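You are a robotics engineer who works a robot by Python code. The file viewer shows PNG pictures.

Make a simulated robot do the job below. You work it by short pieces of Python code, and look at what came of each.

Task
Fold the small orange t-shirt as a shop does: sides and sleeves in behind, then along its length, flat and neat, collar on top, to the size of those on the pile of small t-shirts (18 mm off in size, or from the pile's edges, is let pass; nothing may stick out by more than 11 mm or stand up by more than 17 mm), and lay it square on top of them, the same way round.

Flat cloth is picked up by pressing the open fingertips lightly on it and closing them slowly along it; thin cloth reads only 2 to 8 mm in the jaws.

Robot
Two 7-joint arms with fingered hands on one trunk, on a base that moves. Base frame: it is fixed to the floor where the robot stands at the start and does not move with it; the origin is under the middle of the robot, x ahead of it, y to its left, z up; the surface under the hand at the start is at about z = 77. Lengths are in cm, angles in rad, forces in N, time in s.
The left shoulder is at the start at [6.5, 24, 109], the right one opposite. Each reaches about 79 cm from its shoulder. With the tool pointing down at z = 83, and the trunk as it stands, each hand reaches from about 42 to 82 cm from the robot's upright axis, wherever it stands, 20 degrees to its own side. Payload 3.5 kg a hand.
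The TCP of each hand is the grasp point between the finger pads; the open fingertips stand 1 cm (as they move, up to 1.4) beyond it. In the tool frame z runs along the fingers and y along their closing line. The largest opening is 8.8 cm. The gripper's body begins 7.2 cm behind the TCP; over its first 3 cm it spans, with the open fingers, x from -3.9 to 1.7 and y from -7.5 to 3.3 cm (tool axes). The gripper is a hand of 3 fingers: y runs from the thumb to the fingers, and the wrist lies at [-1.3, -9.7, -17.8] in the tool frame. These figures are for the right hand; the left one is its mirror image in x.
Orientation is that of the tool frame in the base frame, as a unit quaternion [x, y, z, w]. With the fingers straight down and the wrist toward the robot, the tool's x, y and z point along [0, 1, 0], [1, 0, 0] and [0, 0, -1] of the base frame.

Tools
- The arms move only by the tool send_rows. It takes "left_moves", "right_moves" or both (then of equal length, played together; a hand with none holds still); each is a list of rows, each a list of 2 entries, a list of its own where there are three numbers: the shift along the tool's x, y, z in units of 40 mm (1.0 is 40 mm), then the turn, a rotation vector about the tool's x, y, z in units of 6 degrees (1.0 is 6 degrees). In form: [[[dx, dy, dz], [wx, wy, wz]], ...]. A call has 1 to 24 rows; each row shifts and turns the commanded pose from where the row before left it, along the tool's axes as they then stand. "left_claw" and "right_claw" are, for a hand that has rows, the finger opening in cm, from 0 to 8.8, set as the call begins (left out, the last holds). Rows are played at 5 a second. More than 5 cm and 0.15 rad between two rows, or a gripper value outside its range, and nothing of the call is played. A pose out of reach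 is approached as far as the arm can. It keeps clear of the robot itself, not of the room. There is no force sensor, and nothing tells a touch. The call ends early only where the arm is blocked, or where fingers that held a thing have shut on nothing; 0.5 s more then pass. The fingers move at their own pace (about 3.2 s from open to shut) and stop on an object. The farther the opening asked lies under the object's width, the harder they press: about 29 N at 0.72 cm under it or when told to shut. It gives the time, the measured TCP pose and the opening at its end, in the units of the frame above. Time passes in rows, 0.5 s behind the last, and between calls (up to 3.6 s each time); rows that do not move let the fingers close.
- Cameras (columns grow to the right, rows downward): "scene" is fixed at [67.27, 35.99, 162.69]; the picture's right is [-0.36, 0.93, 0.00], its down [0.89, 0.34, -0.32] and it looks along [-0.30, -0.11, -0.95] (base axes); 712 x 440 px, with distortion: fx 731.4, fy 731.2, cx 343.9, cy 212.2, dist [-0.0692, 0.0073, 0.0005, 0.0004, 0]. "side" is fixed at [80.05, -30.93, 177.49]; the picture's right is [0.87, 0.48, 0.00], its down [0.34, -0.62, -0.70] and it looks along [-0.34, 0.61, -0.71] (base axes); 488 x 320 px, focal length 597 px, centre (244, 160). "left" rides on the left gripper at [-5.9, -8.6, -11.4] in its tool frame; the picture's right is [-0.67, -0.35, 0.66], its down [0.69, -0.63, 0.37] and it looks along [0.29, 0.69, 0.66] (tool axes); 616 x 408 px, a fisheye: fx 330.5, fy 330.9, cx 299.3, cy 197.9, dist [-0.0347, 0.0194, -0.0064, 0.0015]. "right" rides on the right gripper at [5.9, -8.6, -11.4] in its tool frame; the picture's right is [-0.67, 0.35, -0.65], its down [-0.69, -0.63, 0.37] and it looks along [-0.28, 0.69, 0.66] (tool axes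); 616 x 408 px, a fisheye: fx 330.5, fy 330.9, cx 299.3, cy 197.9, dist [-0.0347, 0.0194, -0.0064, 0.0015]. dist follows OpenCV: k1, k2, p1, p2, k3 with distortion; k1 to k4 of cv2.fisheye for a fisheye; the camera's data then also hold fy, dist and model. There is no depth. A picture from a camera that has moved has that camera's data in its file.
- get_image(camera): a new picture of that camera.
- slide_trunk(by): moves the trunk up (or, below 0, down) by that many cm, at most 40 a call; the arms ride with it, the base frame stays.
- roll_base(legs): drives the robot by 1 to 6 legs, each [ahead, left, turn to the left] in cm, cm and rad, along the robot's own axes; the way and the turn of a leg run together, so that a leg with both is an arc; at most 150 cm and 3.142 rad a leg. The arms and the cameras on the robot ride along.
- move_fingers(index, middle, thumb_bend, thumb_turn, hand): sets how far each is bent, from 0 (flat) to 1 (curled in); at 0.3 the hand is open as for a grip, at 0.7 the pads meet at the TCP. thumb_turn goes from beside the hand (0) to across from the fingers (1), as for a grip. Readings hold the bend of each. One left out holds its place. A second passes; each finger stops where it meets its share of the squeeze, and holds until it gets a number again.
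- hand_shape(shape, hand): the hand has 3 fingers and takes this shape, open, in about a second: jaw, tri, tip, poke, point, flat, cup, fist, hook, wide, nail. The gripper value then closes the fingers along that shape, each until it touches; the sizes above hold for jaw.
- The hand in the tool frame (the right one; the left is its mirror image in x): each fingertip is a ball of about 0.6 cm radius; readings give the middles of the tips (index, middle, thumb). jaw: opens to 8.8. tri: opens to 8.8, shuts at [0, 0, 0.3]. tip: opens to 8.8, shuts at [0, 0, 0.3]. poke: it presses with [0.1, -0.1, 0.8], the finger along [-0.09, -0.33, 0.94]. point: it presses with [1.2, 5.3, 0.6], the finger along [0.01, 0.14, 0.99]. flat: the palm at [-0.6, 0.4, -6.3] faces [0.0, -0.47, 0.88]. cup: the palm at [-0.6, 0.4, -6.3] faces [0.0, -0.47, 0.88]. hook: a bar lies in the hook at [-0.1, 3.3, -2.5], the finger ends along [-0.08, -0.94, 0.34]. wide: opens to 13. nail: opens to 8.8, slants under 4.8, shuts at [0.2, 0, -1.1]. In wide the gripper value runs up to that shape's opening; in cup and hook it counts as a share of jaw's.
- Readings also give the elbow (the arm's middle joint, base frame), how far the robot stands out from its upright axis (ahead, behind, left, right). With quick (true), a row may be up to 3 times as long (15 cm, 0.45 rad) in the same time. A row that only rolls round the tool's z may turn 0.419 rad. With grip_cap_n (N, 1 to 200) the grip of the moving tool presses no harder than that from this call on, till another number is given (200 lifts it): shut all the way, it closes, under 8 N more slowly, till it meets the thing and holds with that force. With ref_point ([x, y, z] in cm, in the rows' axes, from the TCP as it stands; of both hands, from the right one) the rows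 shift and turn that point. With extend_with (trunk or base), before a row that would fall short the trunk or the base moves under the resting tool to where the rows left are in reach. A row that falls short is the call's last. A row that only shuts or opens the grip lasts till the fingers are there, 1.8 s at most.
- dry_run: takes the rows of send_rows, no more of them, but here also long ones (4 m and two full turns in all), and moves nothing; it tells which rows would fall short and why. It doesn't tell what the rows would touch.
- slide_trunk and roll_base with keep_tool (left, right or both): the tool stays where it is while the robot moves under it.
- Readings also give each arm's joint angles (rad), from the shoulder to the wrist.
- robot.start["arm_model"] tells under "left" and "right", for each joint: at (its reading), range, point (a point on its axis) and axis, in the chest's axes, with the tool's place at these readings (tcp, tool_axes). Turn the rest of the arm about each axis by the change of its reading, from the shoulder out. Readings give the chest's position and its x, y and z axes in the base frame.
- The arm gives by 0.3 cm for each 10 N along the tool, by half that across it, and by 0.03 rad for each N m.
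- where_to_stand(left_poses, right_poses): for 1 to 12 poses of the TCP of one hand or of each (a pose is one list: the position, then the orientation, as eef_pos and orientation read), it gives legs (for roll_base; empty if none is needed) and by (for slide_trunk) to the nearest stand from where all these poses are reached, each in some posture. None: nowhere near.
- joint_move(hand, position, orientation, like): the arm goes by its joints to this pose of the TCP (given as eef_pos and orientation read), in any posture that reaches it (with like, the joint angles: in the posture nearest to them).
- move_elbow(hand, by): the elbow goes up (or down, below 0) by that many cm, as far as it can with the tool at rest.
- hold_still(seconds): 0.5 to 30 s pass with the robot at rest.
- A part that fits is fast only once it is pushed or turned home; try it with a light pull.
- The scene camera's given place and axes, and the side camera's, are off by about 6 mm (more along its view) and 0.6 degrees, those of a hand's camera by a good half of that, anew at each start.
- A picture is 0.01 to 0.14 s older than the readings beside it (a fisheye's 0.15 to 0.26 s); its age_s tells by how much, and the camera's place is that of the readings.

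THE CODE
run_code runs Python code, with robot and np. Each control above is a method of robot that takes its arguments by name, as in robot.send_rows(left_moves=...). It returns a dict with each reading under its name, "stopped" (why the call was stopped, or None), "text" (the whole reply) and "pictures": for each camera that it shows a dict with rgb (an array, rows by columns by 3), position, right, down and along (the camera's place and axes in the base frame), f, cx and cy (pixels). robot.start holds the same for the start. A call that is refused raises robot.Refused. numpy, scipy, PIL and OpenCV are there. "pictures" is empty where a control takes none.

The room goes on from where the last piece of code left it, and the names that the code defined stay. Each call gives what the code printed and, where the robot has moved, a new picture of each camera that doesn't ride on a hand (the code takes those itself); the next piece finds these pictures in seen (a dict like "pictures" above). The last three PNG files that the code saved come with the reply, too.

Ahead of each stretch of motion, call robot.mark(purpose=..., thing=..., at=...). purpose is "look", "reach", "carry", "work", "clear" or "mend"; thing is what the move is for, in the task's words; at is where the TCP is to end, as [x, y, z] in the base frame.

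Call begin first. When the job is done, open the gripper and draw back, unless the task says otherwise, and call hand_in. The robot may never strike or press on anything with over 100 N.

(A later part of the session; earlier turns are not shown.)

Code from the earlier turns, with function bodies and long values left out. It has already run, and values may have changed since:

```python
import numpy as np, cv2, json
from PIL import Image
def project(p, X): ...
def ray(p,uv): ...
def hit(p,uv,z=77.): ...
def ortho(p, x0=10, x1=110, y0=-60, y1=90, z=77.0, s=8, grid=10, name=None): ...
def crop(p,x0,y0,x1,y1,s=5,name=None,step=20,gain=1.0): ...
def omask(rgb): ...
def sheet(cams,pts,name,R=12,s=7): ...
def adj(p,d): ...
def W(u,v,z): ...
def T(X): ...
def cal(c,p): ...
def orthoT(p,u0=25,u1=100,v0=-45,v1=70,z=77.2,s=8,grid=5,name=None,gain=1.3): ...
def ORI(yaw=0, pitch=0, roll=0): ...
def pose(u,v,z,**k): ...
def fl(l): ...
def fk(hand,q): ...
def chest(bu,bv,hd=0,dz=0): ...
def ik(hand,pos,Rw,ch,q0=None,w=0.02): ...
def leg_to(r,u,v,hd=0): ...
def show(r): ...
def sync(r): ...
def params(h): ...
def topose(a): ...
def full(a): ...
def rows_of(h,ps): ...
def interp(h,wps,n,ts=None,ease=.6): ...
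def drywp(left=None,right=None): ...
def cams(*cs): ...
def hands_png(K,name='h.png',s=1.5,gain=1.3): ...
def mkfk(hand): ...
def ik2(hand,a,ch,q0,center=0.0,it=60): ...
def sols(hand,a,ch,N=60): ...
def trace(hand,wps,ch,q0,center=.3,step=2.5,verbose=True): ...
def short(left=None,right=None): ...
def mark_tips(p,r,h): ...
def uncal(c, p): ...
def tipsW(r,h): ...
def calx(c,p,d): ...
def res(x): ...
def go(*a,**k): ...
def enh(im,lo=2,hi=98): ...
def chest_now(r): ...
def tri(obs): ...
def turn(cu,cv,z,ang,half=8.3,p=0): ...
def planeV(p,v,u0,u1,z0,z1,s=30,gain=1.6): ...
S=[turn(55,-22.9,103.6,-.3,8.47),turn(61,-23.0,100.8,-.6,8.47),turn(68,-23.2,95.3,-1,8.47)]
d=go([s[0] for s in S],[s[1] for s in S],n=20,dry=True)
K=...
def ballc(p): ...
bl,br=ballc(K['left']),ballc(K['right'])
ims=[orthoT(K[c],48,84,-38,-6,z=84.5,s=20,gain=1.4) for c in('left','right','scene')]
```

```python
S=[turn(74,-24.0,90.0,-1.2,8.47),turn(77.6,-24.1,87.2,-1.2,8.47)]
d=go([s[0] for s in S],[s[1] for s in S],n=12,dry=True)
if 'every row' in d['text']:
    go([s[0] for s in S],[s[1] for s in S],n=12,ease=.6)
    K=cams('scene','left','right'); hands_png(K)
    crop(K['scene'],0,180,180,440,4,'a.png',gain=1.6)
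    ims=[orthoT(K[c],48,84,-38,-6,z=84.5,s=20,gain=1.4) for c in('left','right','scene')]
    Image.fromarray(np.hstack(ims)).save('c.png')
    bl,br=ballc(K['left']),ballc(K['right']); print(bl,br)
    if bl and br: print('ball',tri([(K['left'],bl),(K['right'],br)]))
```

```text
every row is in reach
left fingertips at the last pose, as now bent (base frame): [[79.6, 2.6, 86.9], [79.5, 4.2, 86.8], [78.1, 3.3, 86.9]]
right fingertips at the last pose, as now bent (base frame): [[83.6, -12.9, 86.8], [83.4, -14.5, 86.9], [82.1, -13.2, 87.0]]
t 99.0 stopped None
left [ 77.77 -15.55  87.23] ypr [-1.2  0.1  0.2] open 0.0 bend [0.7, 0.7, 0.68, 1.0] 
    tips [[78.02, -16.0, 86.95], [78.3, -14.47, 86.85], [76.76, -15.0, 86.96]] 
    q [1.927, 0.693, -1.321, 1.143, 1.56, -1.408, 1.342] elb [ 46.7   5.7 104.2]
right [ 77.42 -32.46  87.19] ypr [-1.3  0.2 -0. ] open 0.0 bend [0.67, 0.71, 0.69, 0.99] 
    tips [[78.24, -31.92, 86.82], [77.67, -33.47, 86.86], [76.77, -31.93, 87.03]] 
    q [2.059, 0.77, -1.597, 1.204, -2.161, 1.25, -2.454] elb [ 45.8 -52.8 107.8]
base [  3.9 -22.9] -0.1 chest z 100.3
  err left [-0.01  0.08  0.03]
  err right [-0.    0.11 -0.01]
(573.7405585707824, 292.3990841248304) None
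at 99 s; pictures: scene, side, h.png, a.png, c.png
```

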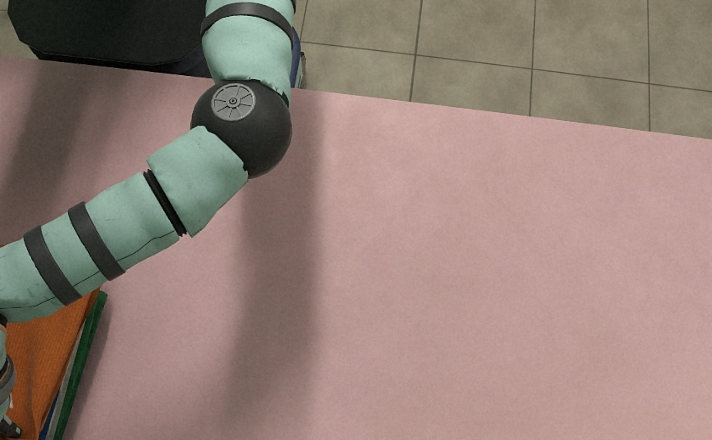

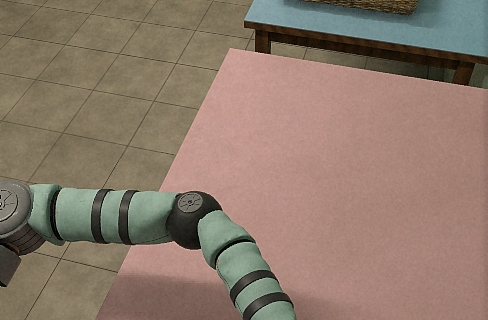

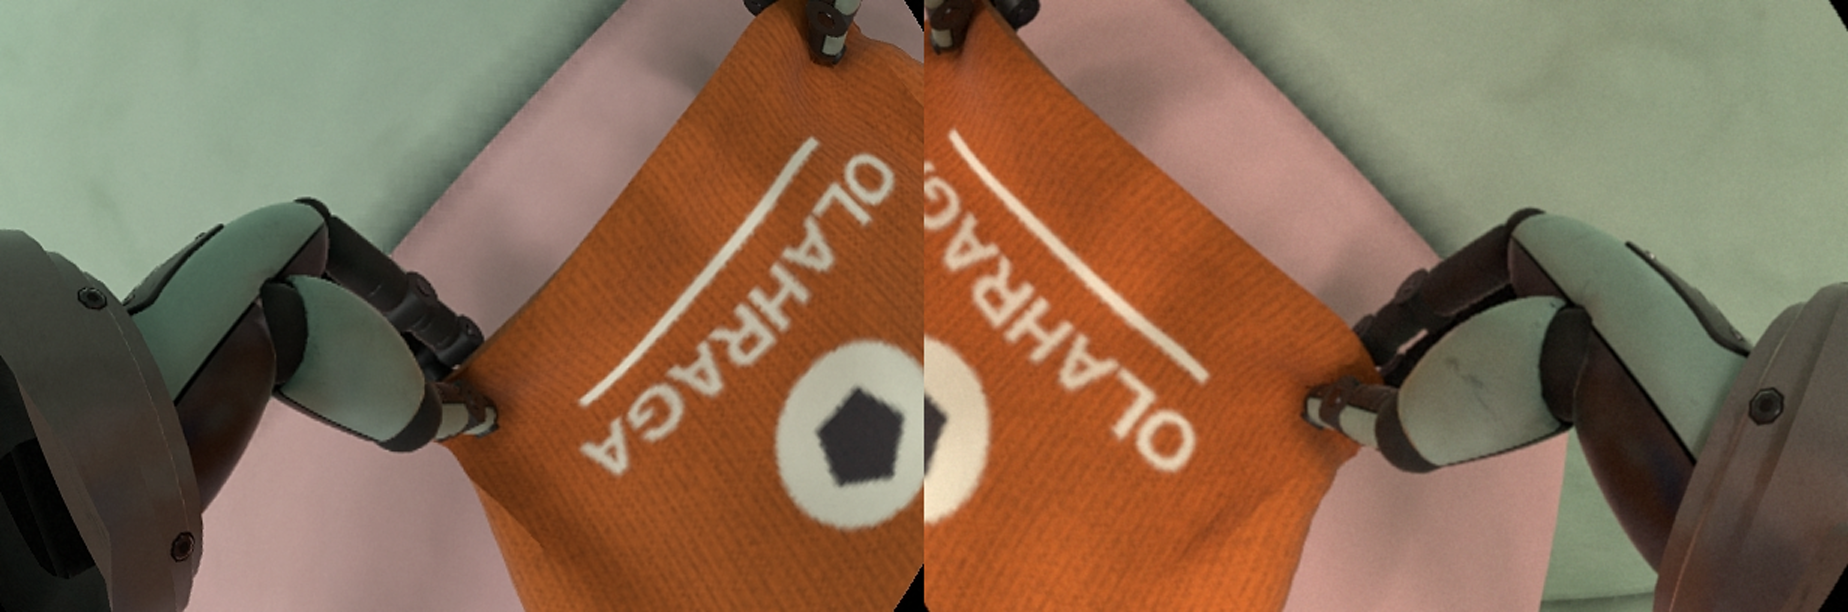

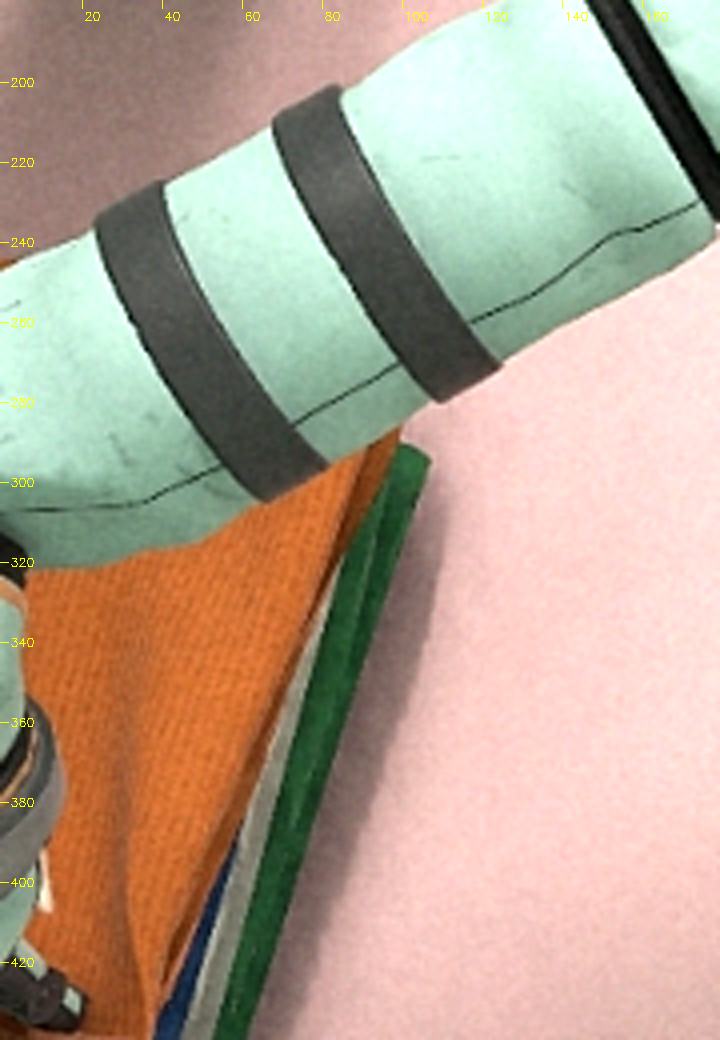

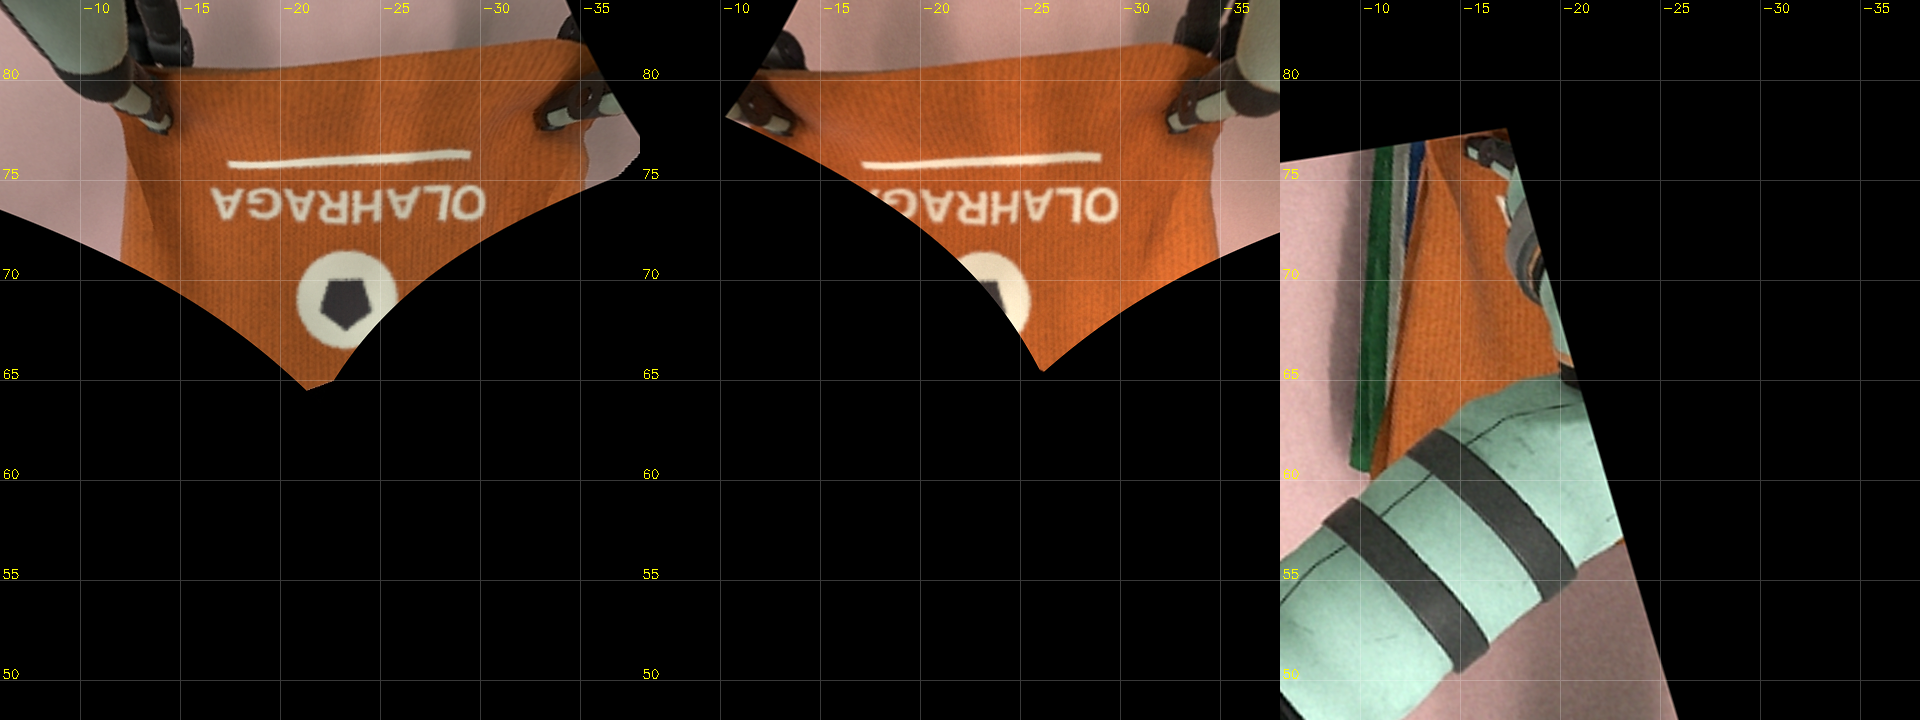

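```python
L=[(79.5,-15.6,85.7,-1.2,0,0)];Rr=[(78.6,-32.5,85.7,-1.2,0,0)]
go(L,Rr,n=5,ease=.8)
robot.mark(purpose='clear',thing='orange t-shirt on the pile',at=[float(a) for a in W(80.5,-15.6,88)])
L=[(79.9,-15.6,85.8,-1.2,2,0),(80.8,-15.6,87.2,-1.2,5,0)];Rr=[(79.0,-32.5,85.8,-1.2,2,0),(80.2,-32.5,87.2,-1.2,5,0)]
d=go(L,Rr,n=8,dry=True)
if 'every row' in d['text']:
    go(L,Rr,n=8,ease=.8,left_claw=4.5,right_claw=4.5)
    K=cams('scene','left','right'); hands_png(K)
    crop(K['scene'],0,180,180,440,4,'a.png',gain=1.6)
    ims=[orthoT(K[c],50,86,-38,-6,z=84.5,s=20,gain=1.4) for c in('left','right','scene')]
    Image.fromarray(np.hstack(ims)).save('c.png')
```

```text
t 100.6 stopped None
left [ 79.51 -15.52  85.74] ypr [-1.2  0.1  0.2] open 0.0 bend [0.7, 0.7, 0.68, 1.0] 
    tips [[79.77, -15.96, 85.46], [80.05, -14.44, 85.36], [78.51, -14.97, 85.47]] 
    q [1.906, 0.632, -1.314, 1.014, 1.536, -1.354, 1.257] elb [ 47.1   4.2 103.1]
right [ 78.58 -32.46  85.69] ypr [-1.4  0.2 -0. ] open 0.0 bend [0.67, 0.71, 0.69, 0.99] 
    tips [[79.4, -31.92, 85.32], [78.83, -33.47, 85.36], [77.94, -31.93, 85.53]] 
    q [2.026, 0.73, -1.595, 1.127, -2.154, 1.215, -2.475] elb [ 46.3 -51.8 106.7]
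base [  3.9 -22.9] -0.1 chest z 100.3
  err left [0.01 0.08 0.04]
  err right [-0.02  0.04 -0.01]
every row is in reach
left fingertips at the last pose, as now bent (base frame): [[82.5, 3.3, 86.9], [82.5, 4.9, 86.9], [81.0, 4.0, 86.8]]
right fingertips at the last pose, as now bent (base frame): [[86.3, -12.2, 86.9], [86.1, -13.8, 86.9], [84.8, -12.5, 86.9]]
t 102.7 stopped None
left [ 80.84 -15.54  87.21] ypr [-1.2  4.8  0.3] open 4.48 bend [0.5, 0.49, 0.5, 1.0] 
    tips [[83.79, -16.09, 87.03], [83.88, -14.71, 87.15], [77.93, -15.47, 86.79]] 
    q [1.915, 0.639, -1.314, 1.023, 1.456, -1.3, 1.267] elb [ 47.1   4.3 103.4]
right [ 80.28 -32.47  87.21] ypr [-1.2  4.7 -0. ] open 4.42 bend [0.49, 0.49, 0.52, 1.0] 
    tips [[83.24, -31.99, 87.23], [83.2, -33.43, 87.12], [77.38, -32.39, 86.84]] 
    q [2.039, 0.723, -1.595, 1.105, -2.201, 1.168, -2.44] elb [ 46.3 -51.5 106.9]
base [  3.9 -22.9] -0.1 chest z 100.3
  err left [0.04 0.06 0.01]
  err right [0.08 0.03 0.01]
at 103 s; pictures: scene, side, h.png, a.png, c.png
```

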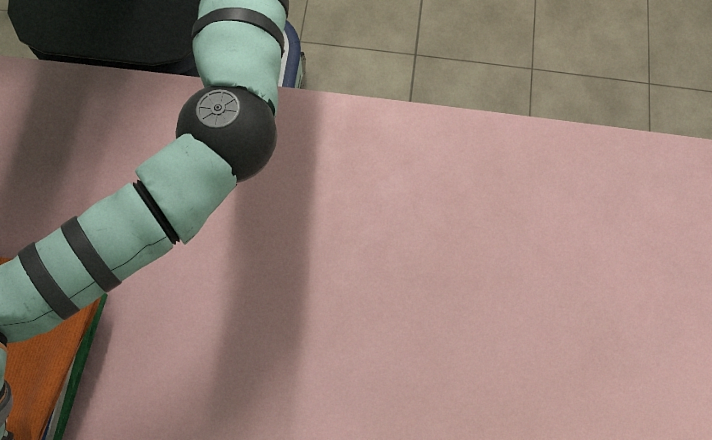

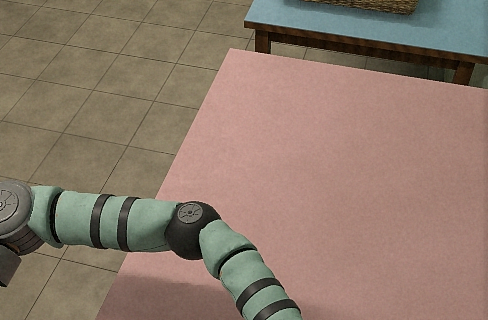

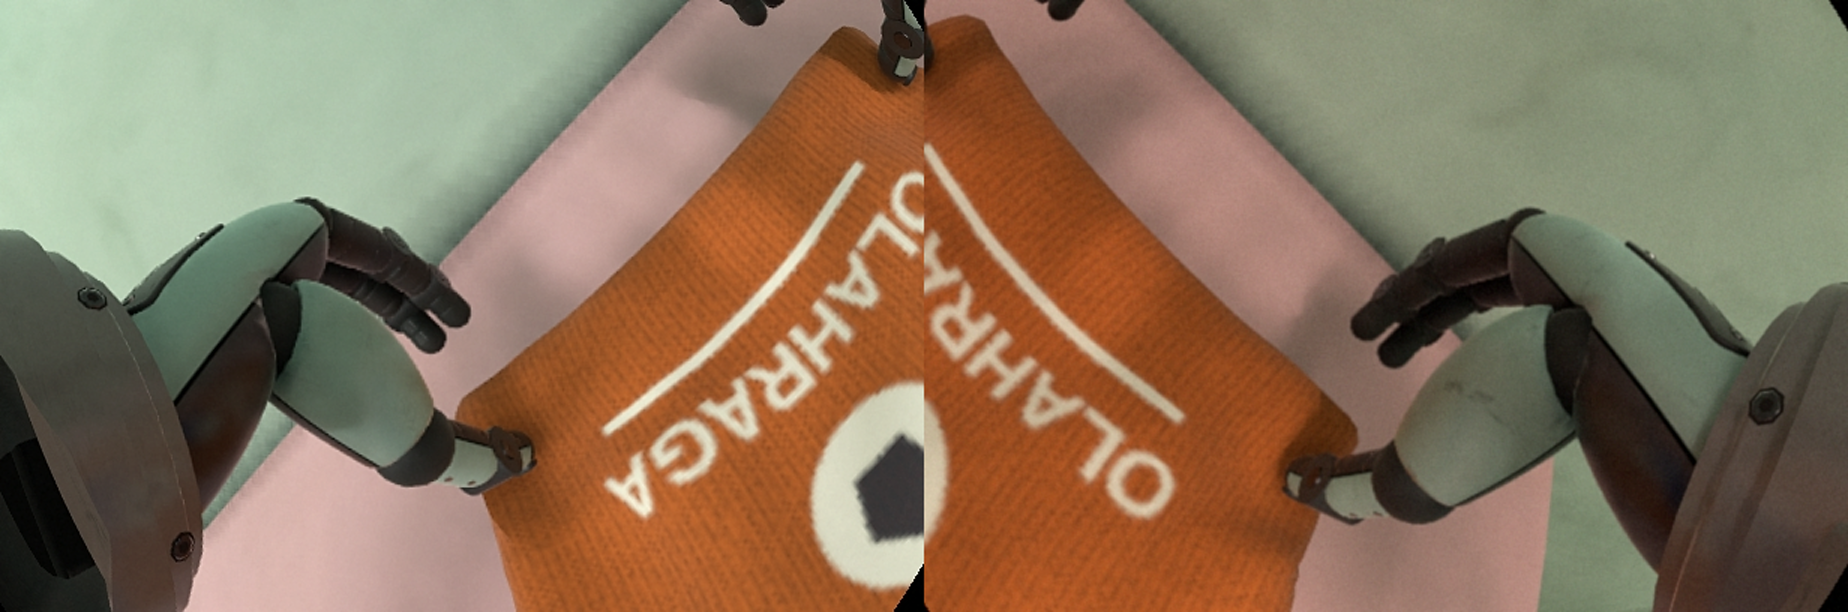

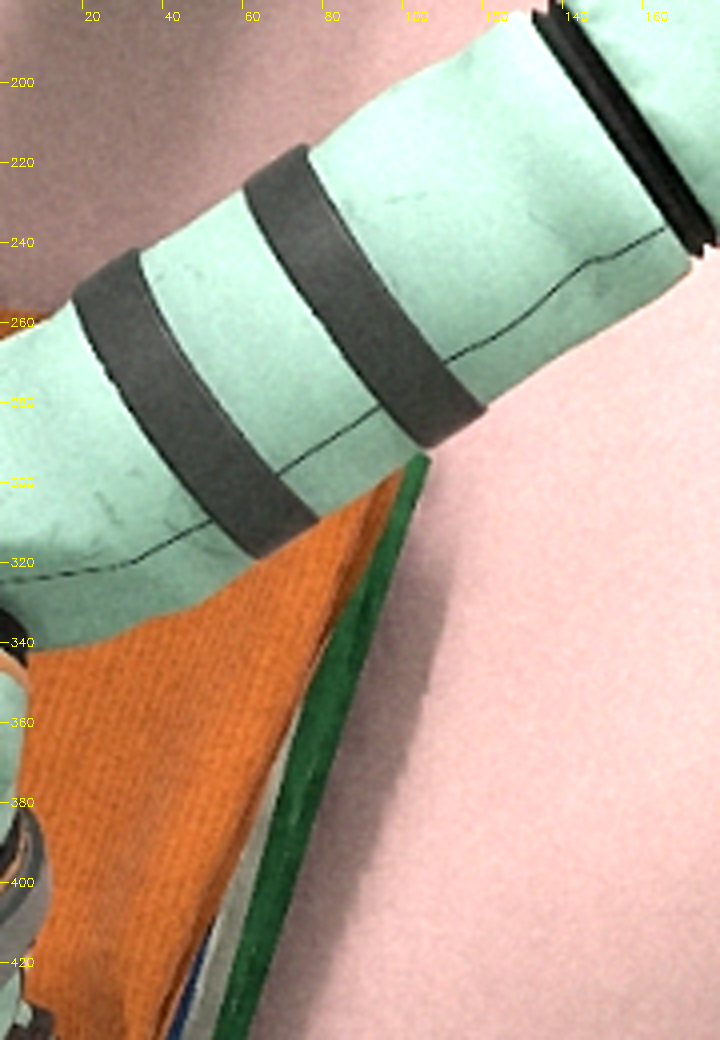

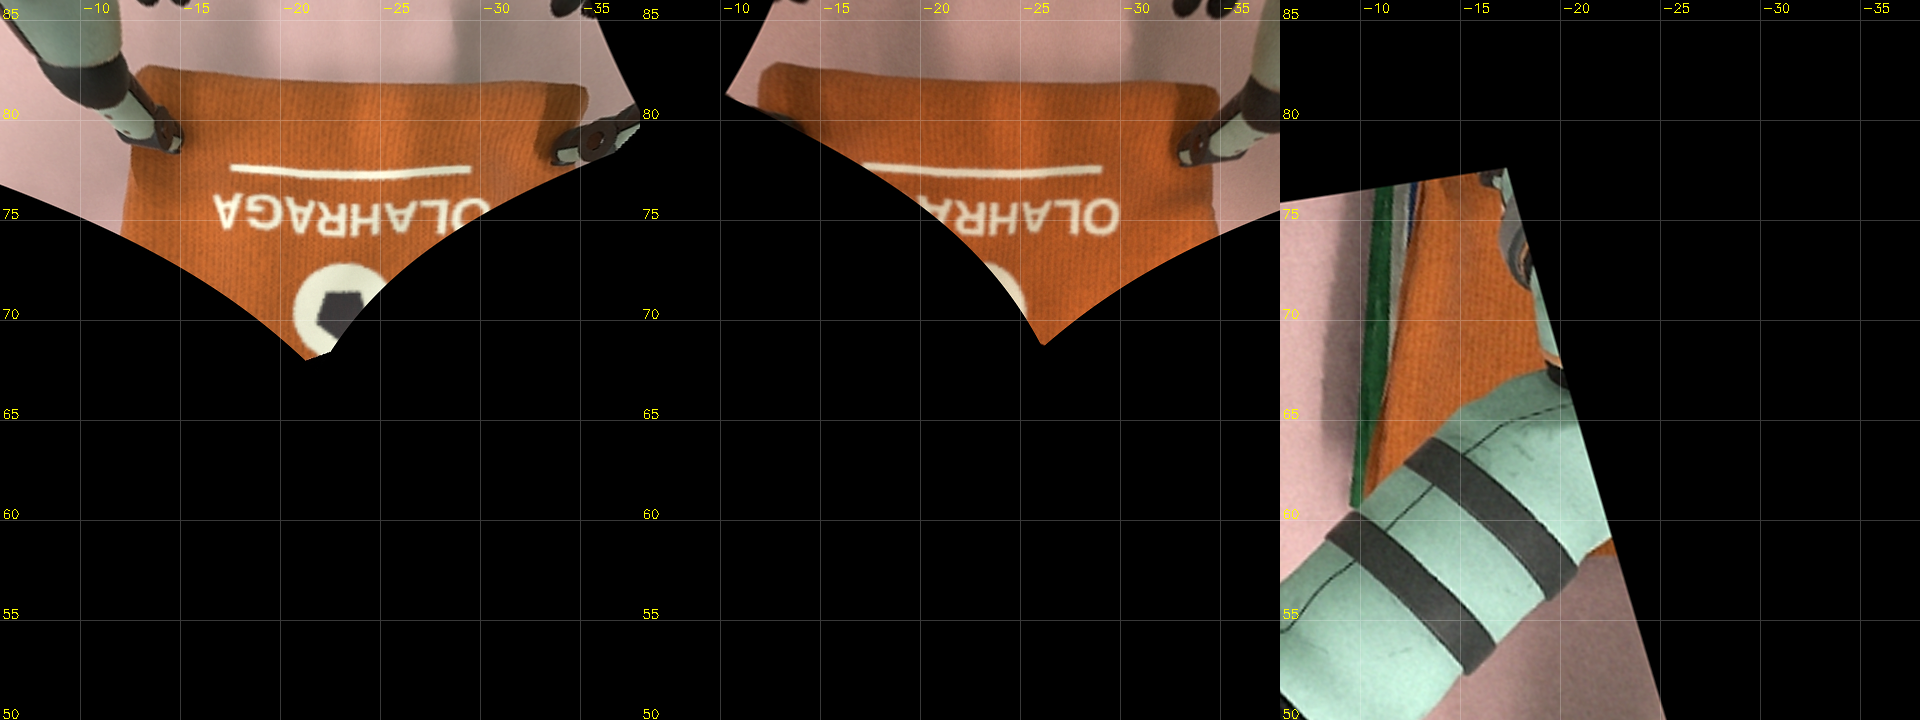

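```python
L=[(79,-14.5,92,-1,3,0),(68,-9,99,0,0,0),(57,-6.5,102,0,0,0)];Rr=[(78.6,-33,92,-1,3,0),(68,-37.5,99,0,0,0),(57,-40,102,0,0,0)]
d=go(L,Rr,n=14,dry=True)
if 'every row' in d['text']:
    go(L,Rr,n=14)
    K=cams('scene','left','right'); KP=K; hands_png(K)
    crop(K['scene'],0,180,180,440,4,'a.png',gain=1.6)
    ims=[orthoT(K[c],50,86,-39,-7,z=84.5,s=20,gain=1.4) for c in('left','right','scene')]
    Image.fromarray(np.hstack(ims)).save('c.png')
    print(np.round(T(K['left']['position']),1),np.round(T(K['right']['position']),1))
```

```text
every row is in reach
left fingertips at the last pose, as now bent (base frame): [[59.8, 7.2, 101.7], [59.5, 8.6, 101.7], [54.1, 6.4, 101.8]]
right fingertips at the last pose, as now bent (base frame): [[67.4, -24.4, 101.7], [67.8, -25.7, 101.7], [61.9, -26.2, 101.8]]
t 106.0 stopped None
left [ 56.98  -6.41 101.99] ypr [ 0.3 -0.2 -0.1] open 4.48 bend [0.5, 0.49, 0.5, 1.0] 
    tips [[59.92, -6.88, 101.56], [59.98, -5.5, 101.66], [54.05, -6.41, 101.82]] 
    q [2.225, 1.353, -1.271, 2.047, 2.08, -1.824, 1.794] elb [ 35.6  20.6 114.1]
right [ 56.98 -39.93 102.02] ypr [-0.2  0.1 -0.2] open 4.42 bend [0.49, 0.49, 0.52, 1.0] 
    tips [[59.93, -39.4, 101.81], [59.9, -40.84, 101.7], [54.06, -39.9, 101.88]] 
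    q [2.445, 1.389, -1.552, 2.056, -2.082, 1.651, -2.428] elb [ 33.3 -66.3 116.9]
base [  3.9 -22.9] -0.1 chest z 100.28
  err left [-0.02  0.09 -0.01]
  err right [-0.02  0.07  0.02]
[ 48.  -12.2 113.7] [ 48.9 -34.  113.2]
at 106 s; pictures: scene, side, h.png, a.png, c.png
```

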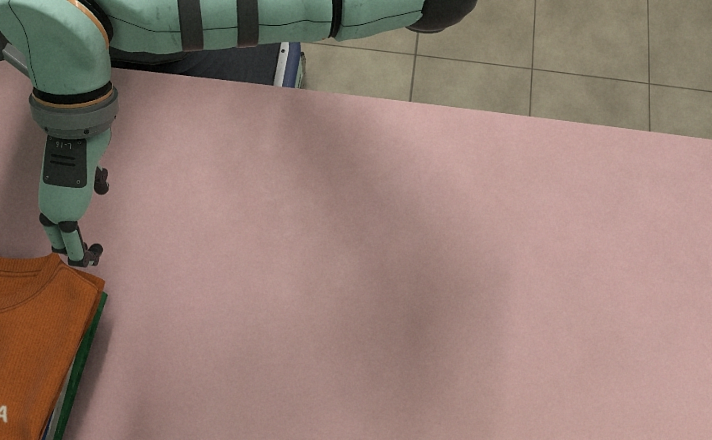

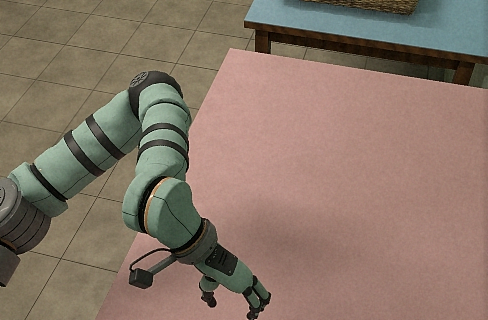

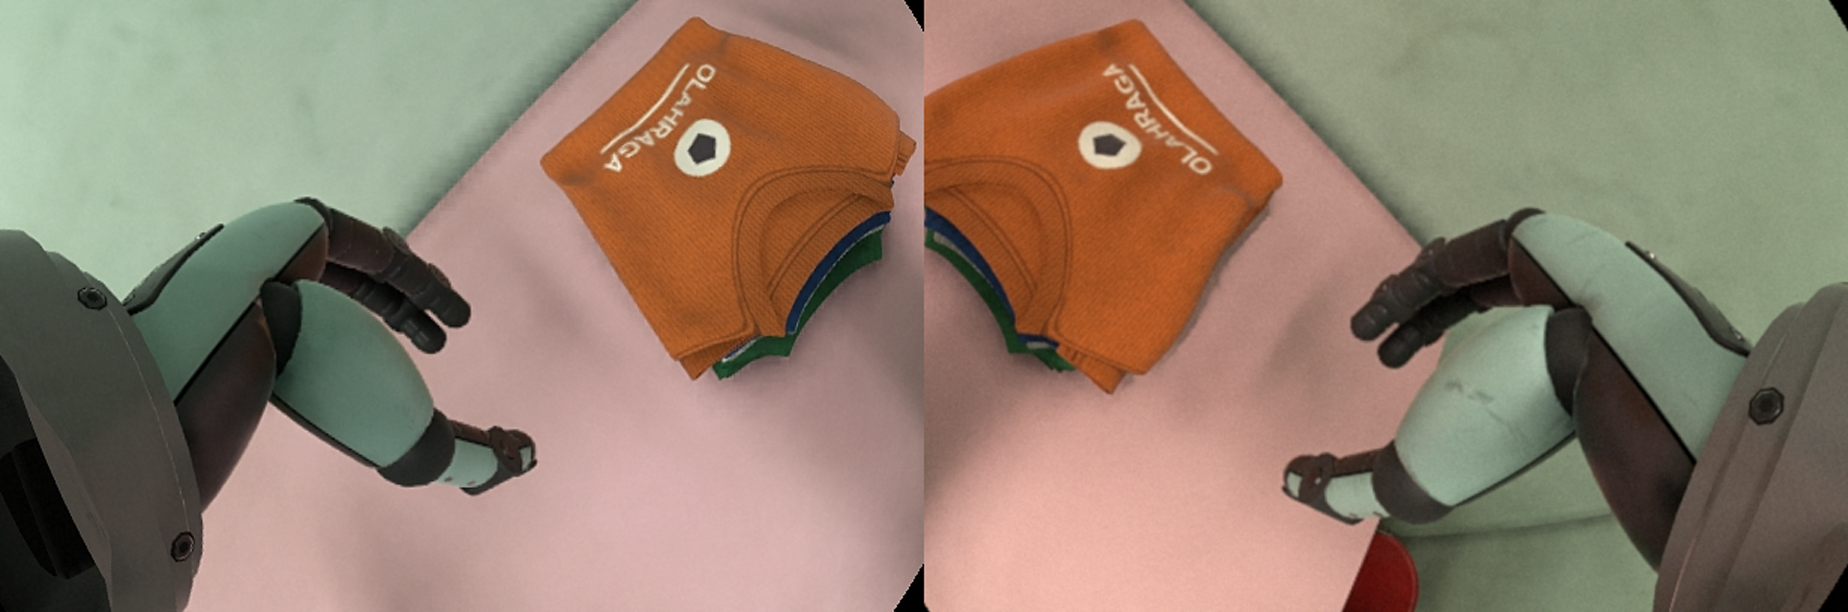

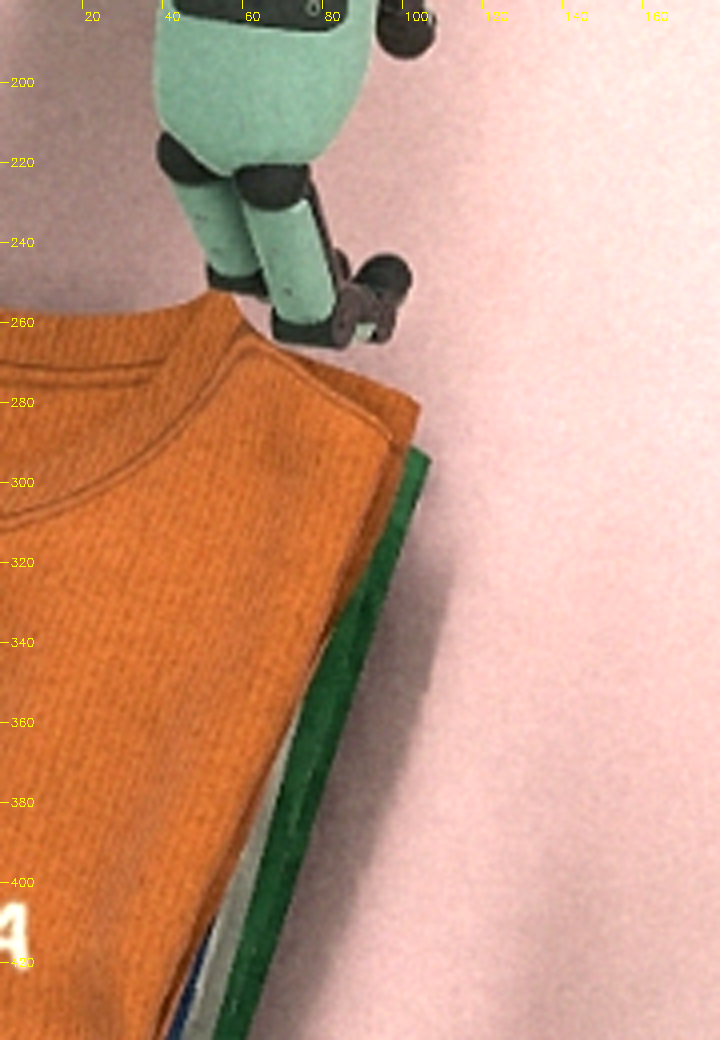

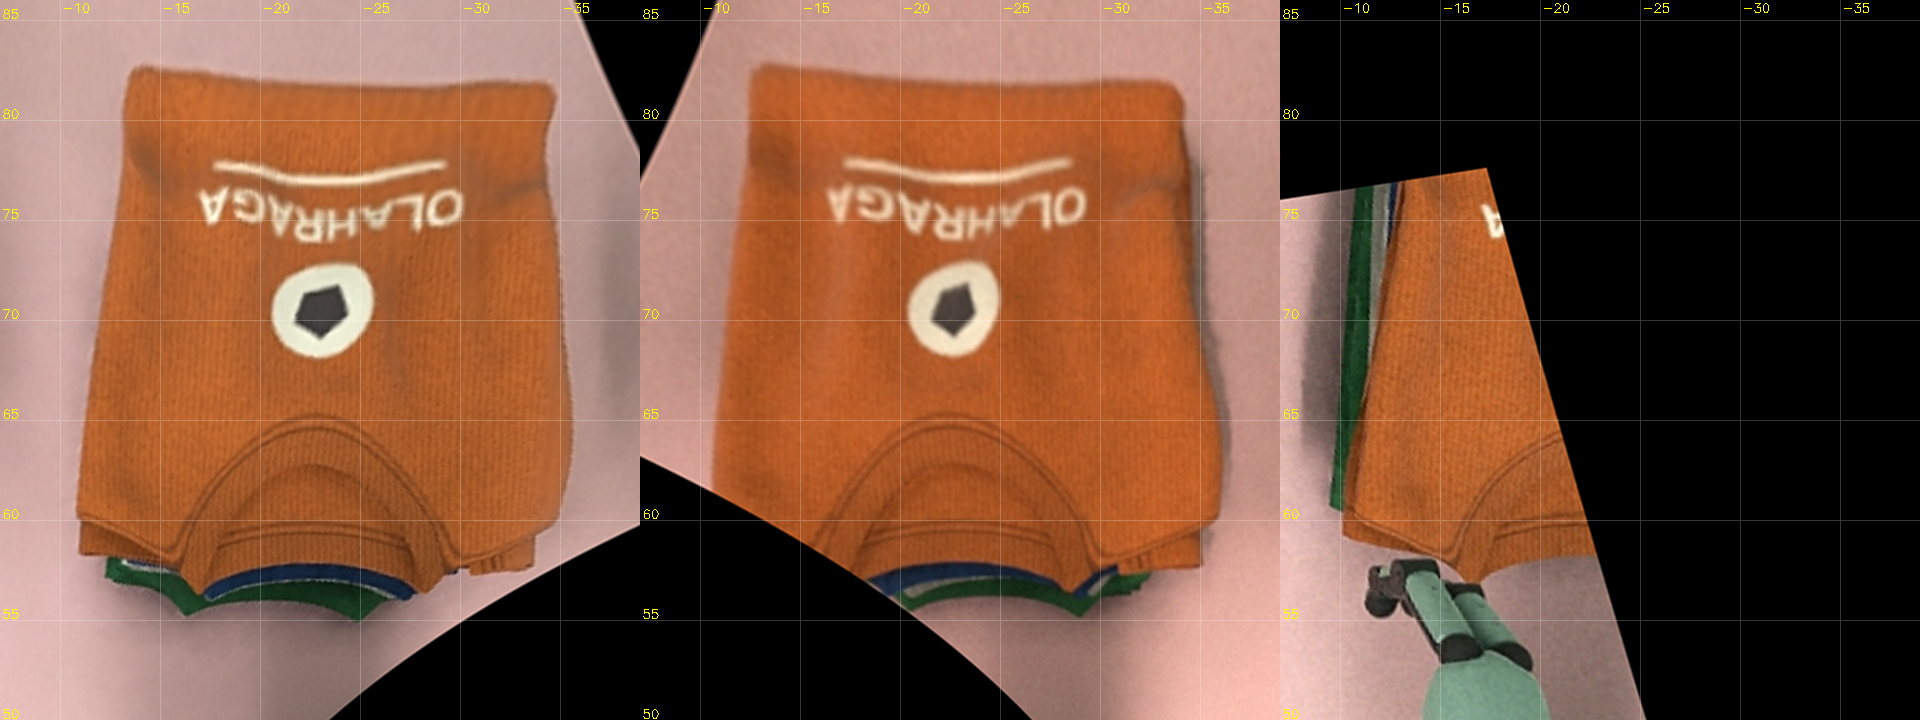

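```python
a=crop(K['left'],430,190,550,270,8,gain=1.5,step=10)
b=crop(K['scene'],20,240,140,320,8,gain=1.6,step=10)
Image.fromarray(np.hstack([a,b])).save('a.png')
bl,br=ballc(K['left']),ballc(K['right']); print(bl,br)
if bl and br: print('ball',tri([(K['left'],bl),(K['right'],br)]))
```

```text
(468.09253246753246, 98.66937229437228) (122.33394049787492, 96.21979356405585)
ball (array([ 70.11, -22.91,  84.97]), [0.3, 0.3])
at 106 s; pictures: a.png
```

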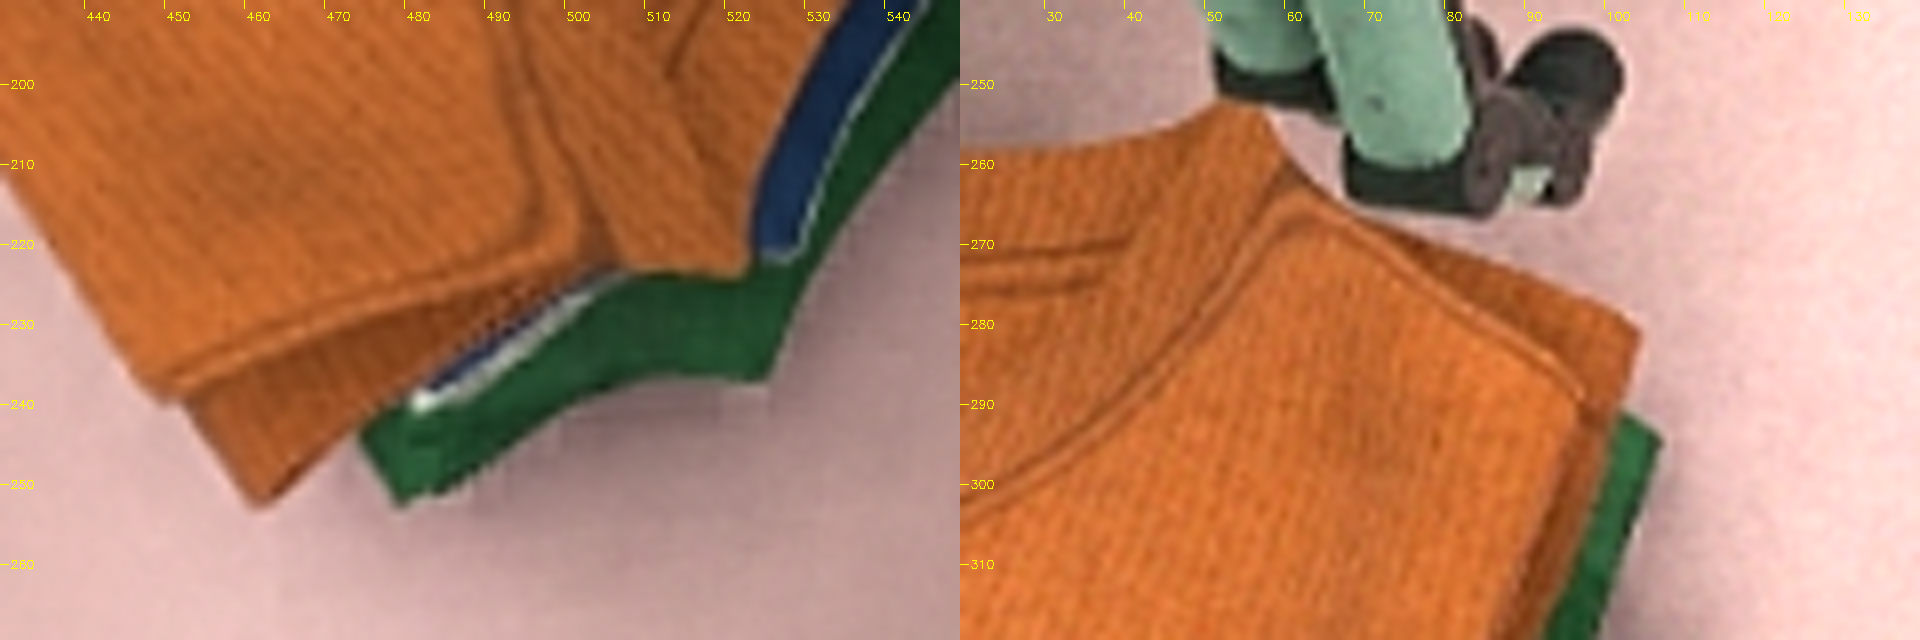

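```python
for n,a,b in[('neck junction',(495.5,216.5),(61,267)),('seam junction',(501,220),(60.5,264)),('shoulder corner',(449,239.5),(98,289)),('hem corner',(461.5,253),(104,280.5)),('collar tip',(522.5,223.5),(54,252))]:
    print(n,tri([(K['left'],a),(K['scene'],b)]))
L=[(59,-12,92,0,-3,0),(60.4,-14.5,86.5,0,-5,0),(60.4,-14.5,84.5,0,-5,0),(63,-14.5,84.3,0,0,0),(64,-14.5,88,0,0,0),(75,-10,100,-20,0,0)]
print(short(L))
```

```text
neck junction (array([ 58.49, -15.45,  84.74]), [1.0, 0.8])
seam junction (array([ 58.04, -15.71,  84.32]), [0.2, 0.2])
shoulder corner (array([ 60.26, -10.79,  84.28]), [0.6, 0.5])
hem corner (array([ 58.91, -10.88,  82.77]), [0.2, 0.2])
collar tip (array([ 56.57, -17.15,  83.49]), [0.4, 0.3])
every row is in reach
at 106 s; pictures: scene, side
```

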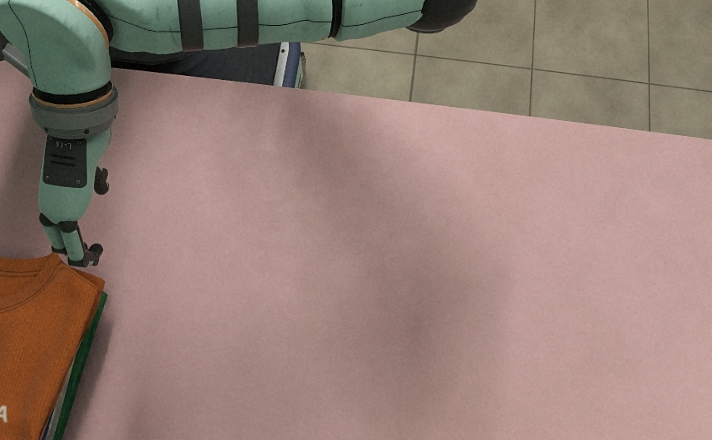

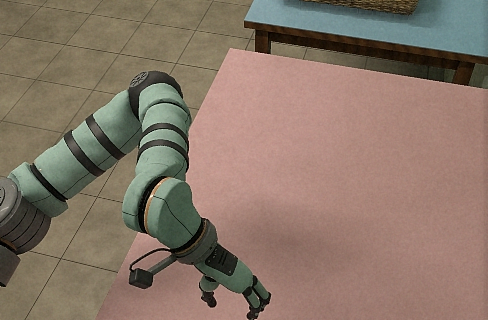

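```python
robot.mark(purpose='mend',thing='orange t-shirt, opened again because its sides rolled out too wide',at=[float(a) for a in W(60.3,-14.3,84.35)])
go([(59,-11.5,92,0,-2,0),(60.3,-14.3,86.8,0,-3,0),(60.3,-14.3,84.35,0,-3,0)],None,n=12,ease=.9,left_claw=4.6)
K=cams('scene','left','right'); hands_png(K)
crop(K['scene'],0,200,160,380,5,'a.png',gain=1.6)
```

```text
t 108.9 stopped None
left [ 60.3  -14.28  84.89] ypr [-0.  -2.2  0. ] open 4.56 bend [0.49, 0.5, 0.5, 1.0] 
    tips [[63.1, -14.74, 84.48], [63.3, -13.39, 84.45], [57.37, -14.31, 84.83]] 
    q [1.929, 1.018, -1.41, 2.007, 1.599, -1.639, 1.995] elb [ 43.4  14.6 106.4]
right [ 56.89 -39.99 101.98] ypr [-0.2  0.1 -0.2] open 4.42 bend [0.49, 0.49, 0.52, 1.0] 
    tips [[59.83, -39.46, 101.77], [59.8, -40.9, 101.66], [53.97, -39.97, 101.84]] 
    q [2.442, 1.389, -1.552, 2.056, -2.08, 1.649, -2.428] elb [ 33.3 -66.3 116.8]
base [  3.9 -22.9] -0.1 chest z 100.32
  err left [0.   0.02 0.54]
at 109 s; pictures: scene, side, h.png, a.png
```

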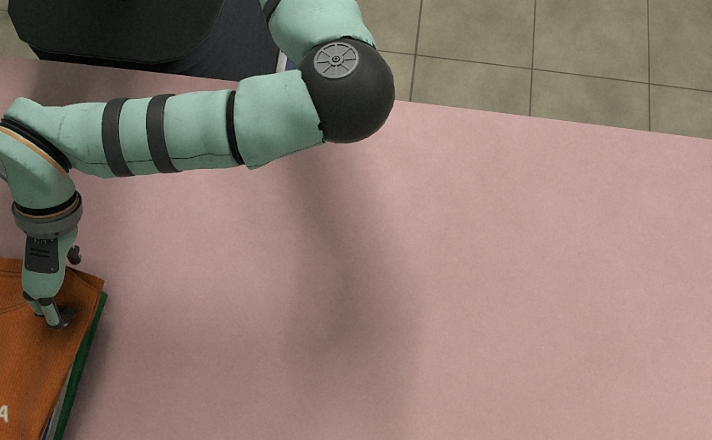

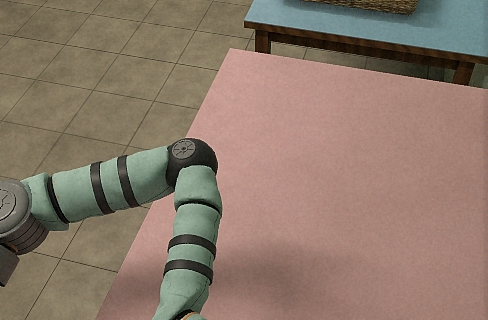

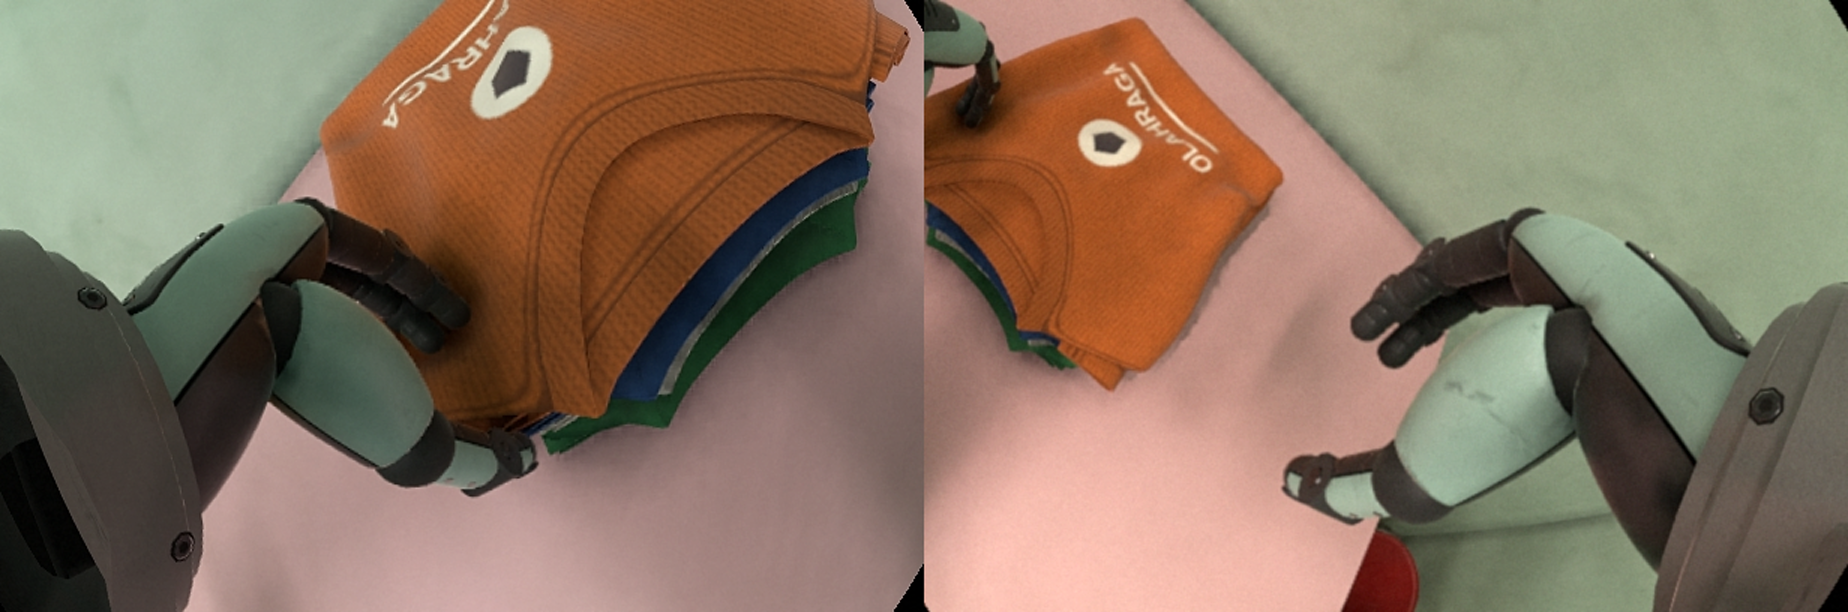

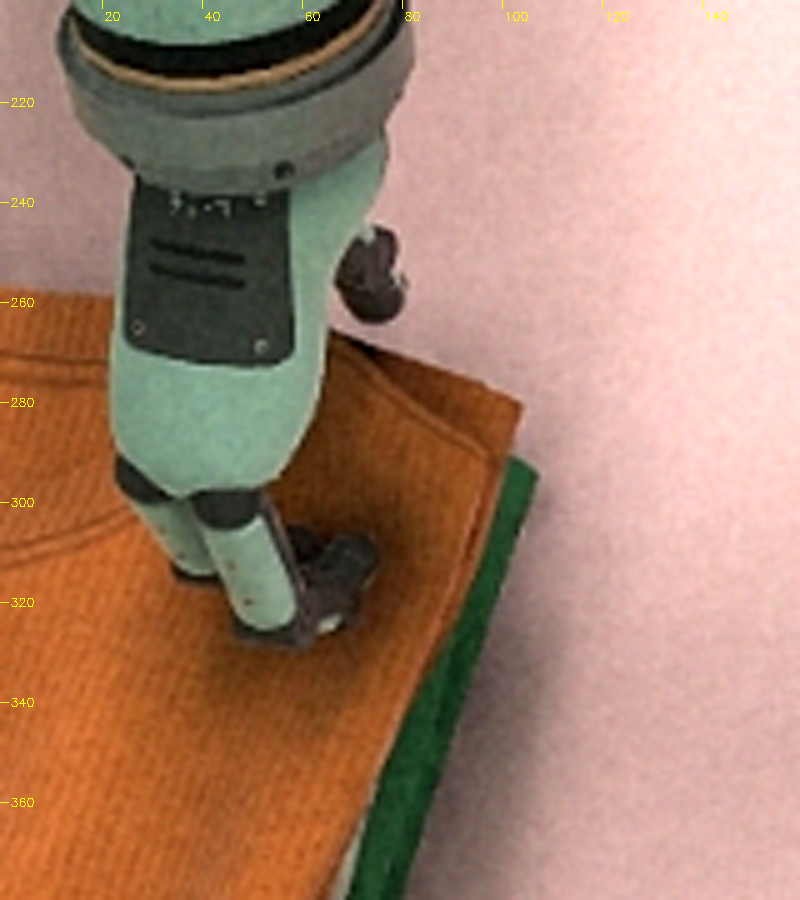

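```python
go([(60.3,-14.3,84.5,0,4,0)],None,n=2)
go([(62.5,-14.3,84.62,0,4,0)],None,n=9,ease=0,hold=3,left_claw=0)
K1=cams('scene','left','right')
go([(63,-14.2,86,0,3,0),(64.3,-13.8,89.5,0,0,0)],None,n=7)
K=cams('scene','left','right'); hands_png(K); hands_png(K1,'b.png')
Image.fromarray(np.hstack([crop(K1['scene'],0,200,160,380,5,gain=1.6),crop(K['scene'],0,200,160,380,5,gain=1.6)])).save('a.png')
```

```text
t 109.7 stopped None
left [ 60.24 -14.21  84.67] ypr [-0.1  4.3  0.1] open 4.52 bend [0.49, 0.49, 0.5, 1.0] 
    tips [[63.19, -14.76, 84.56], [63.26, -13.33, 84.58], [57.33, -14.24, 84.28]] 
    q [1.915, 1.028, -1.426, 2.094, 1.459, -1.665, 2.101] elb [ 43.2  14.9 106. ]
right [ 56.93 -39.98 101.99] ypr [-0.2  0.1 -0.2] open 4.42 bend [0.49, 0.49, 0.52, 1.0] 
    tips [[59.87, -39.45, 101.78], [59.85, -40.89, 101.67], [54.01, -39.96, 101.85]] 
    q [2.445, 1.389, -1.552, 2.056, -2.08, 1.651, -2.428] elb [ 33.3 -66.3 116.8]
base [  3.9 -22.9] -0.1 chest z 100.27
  err left [-0.06  0.09  0.17]
t 112.6 stopped None
left [ 62.43 -14.27  84.86] ypr [-0.   4.3  0.1] open 0.0 bend [0.69, 0.71, 0.69, 1.0] 
    tips [[62.73, -14.85, 84.51], [62.66, -13.39, 84.62], [61.52, -14.22, 84.48]] 
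    q [1.902, 1.009, -1.412, 2.009, 1.447, -1.627, 2.023] elb [ 43.5  14.5 105.7]
right [ 56.94 -39.99 102.  ] ypr [-0.2  0.1 -0.2] open 4.42 bend [0.49, 0.49, 0.52, 1.0] 
    tips [[59.88, -39.46, 101.79], [59.86, -40.9, 101.68], [54.02, -39.96, 101.86]] 
    q [2.445, 1.389, -1.552, 2.056, -2.08, 1.653, -2.428] elb [ 33.3 -66.3 116.8]
base [  3.9 -22.9] -0.1 chest z 100.28
  err left [-0.07  0.03  0.24]
t 115.1 stopped None
left [ 64.16 -13.76  89.57] ypr [-0.2  0.1  0.1] open 0.0 bend [0.69, 0.71, 0.68, 1.0] 
    tips [[64.43, -14.34, 89.2], [64.3, -12.77, 89.16], [63.22, -13.7, 89.26]] 
    q [1.986, 1.021, -1.358, 1.873, 1.656, -1.639, 1.85] elb [ 43.2  14.2 108. ]
right [ 56.97 -39.99 101.98] ypr [-0.2  0.1 -0.2] open 4.42 bend [0.49, 0.49, 0.52, 1.0] 
    tips [[59.91, -39.46, 101.77], [59.89, -40.9, 101.66], [54.05, -39.97, 101.84]] 
    q [2.445, 1.391, -1.552, 2.058, -2.08, 1.653, -2.428] elb [ 33.3 -66.3 116.9]
base [  3.9 -22.9] -0.1 chest z 100.27
  err left [-0.14  0.04  0.07]
at 115 s; pictures: scene, side, h.png, b.png, a.png
```

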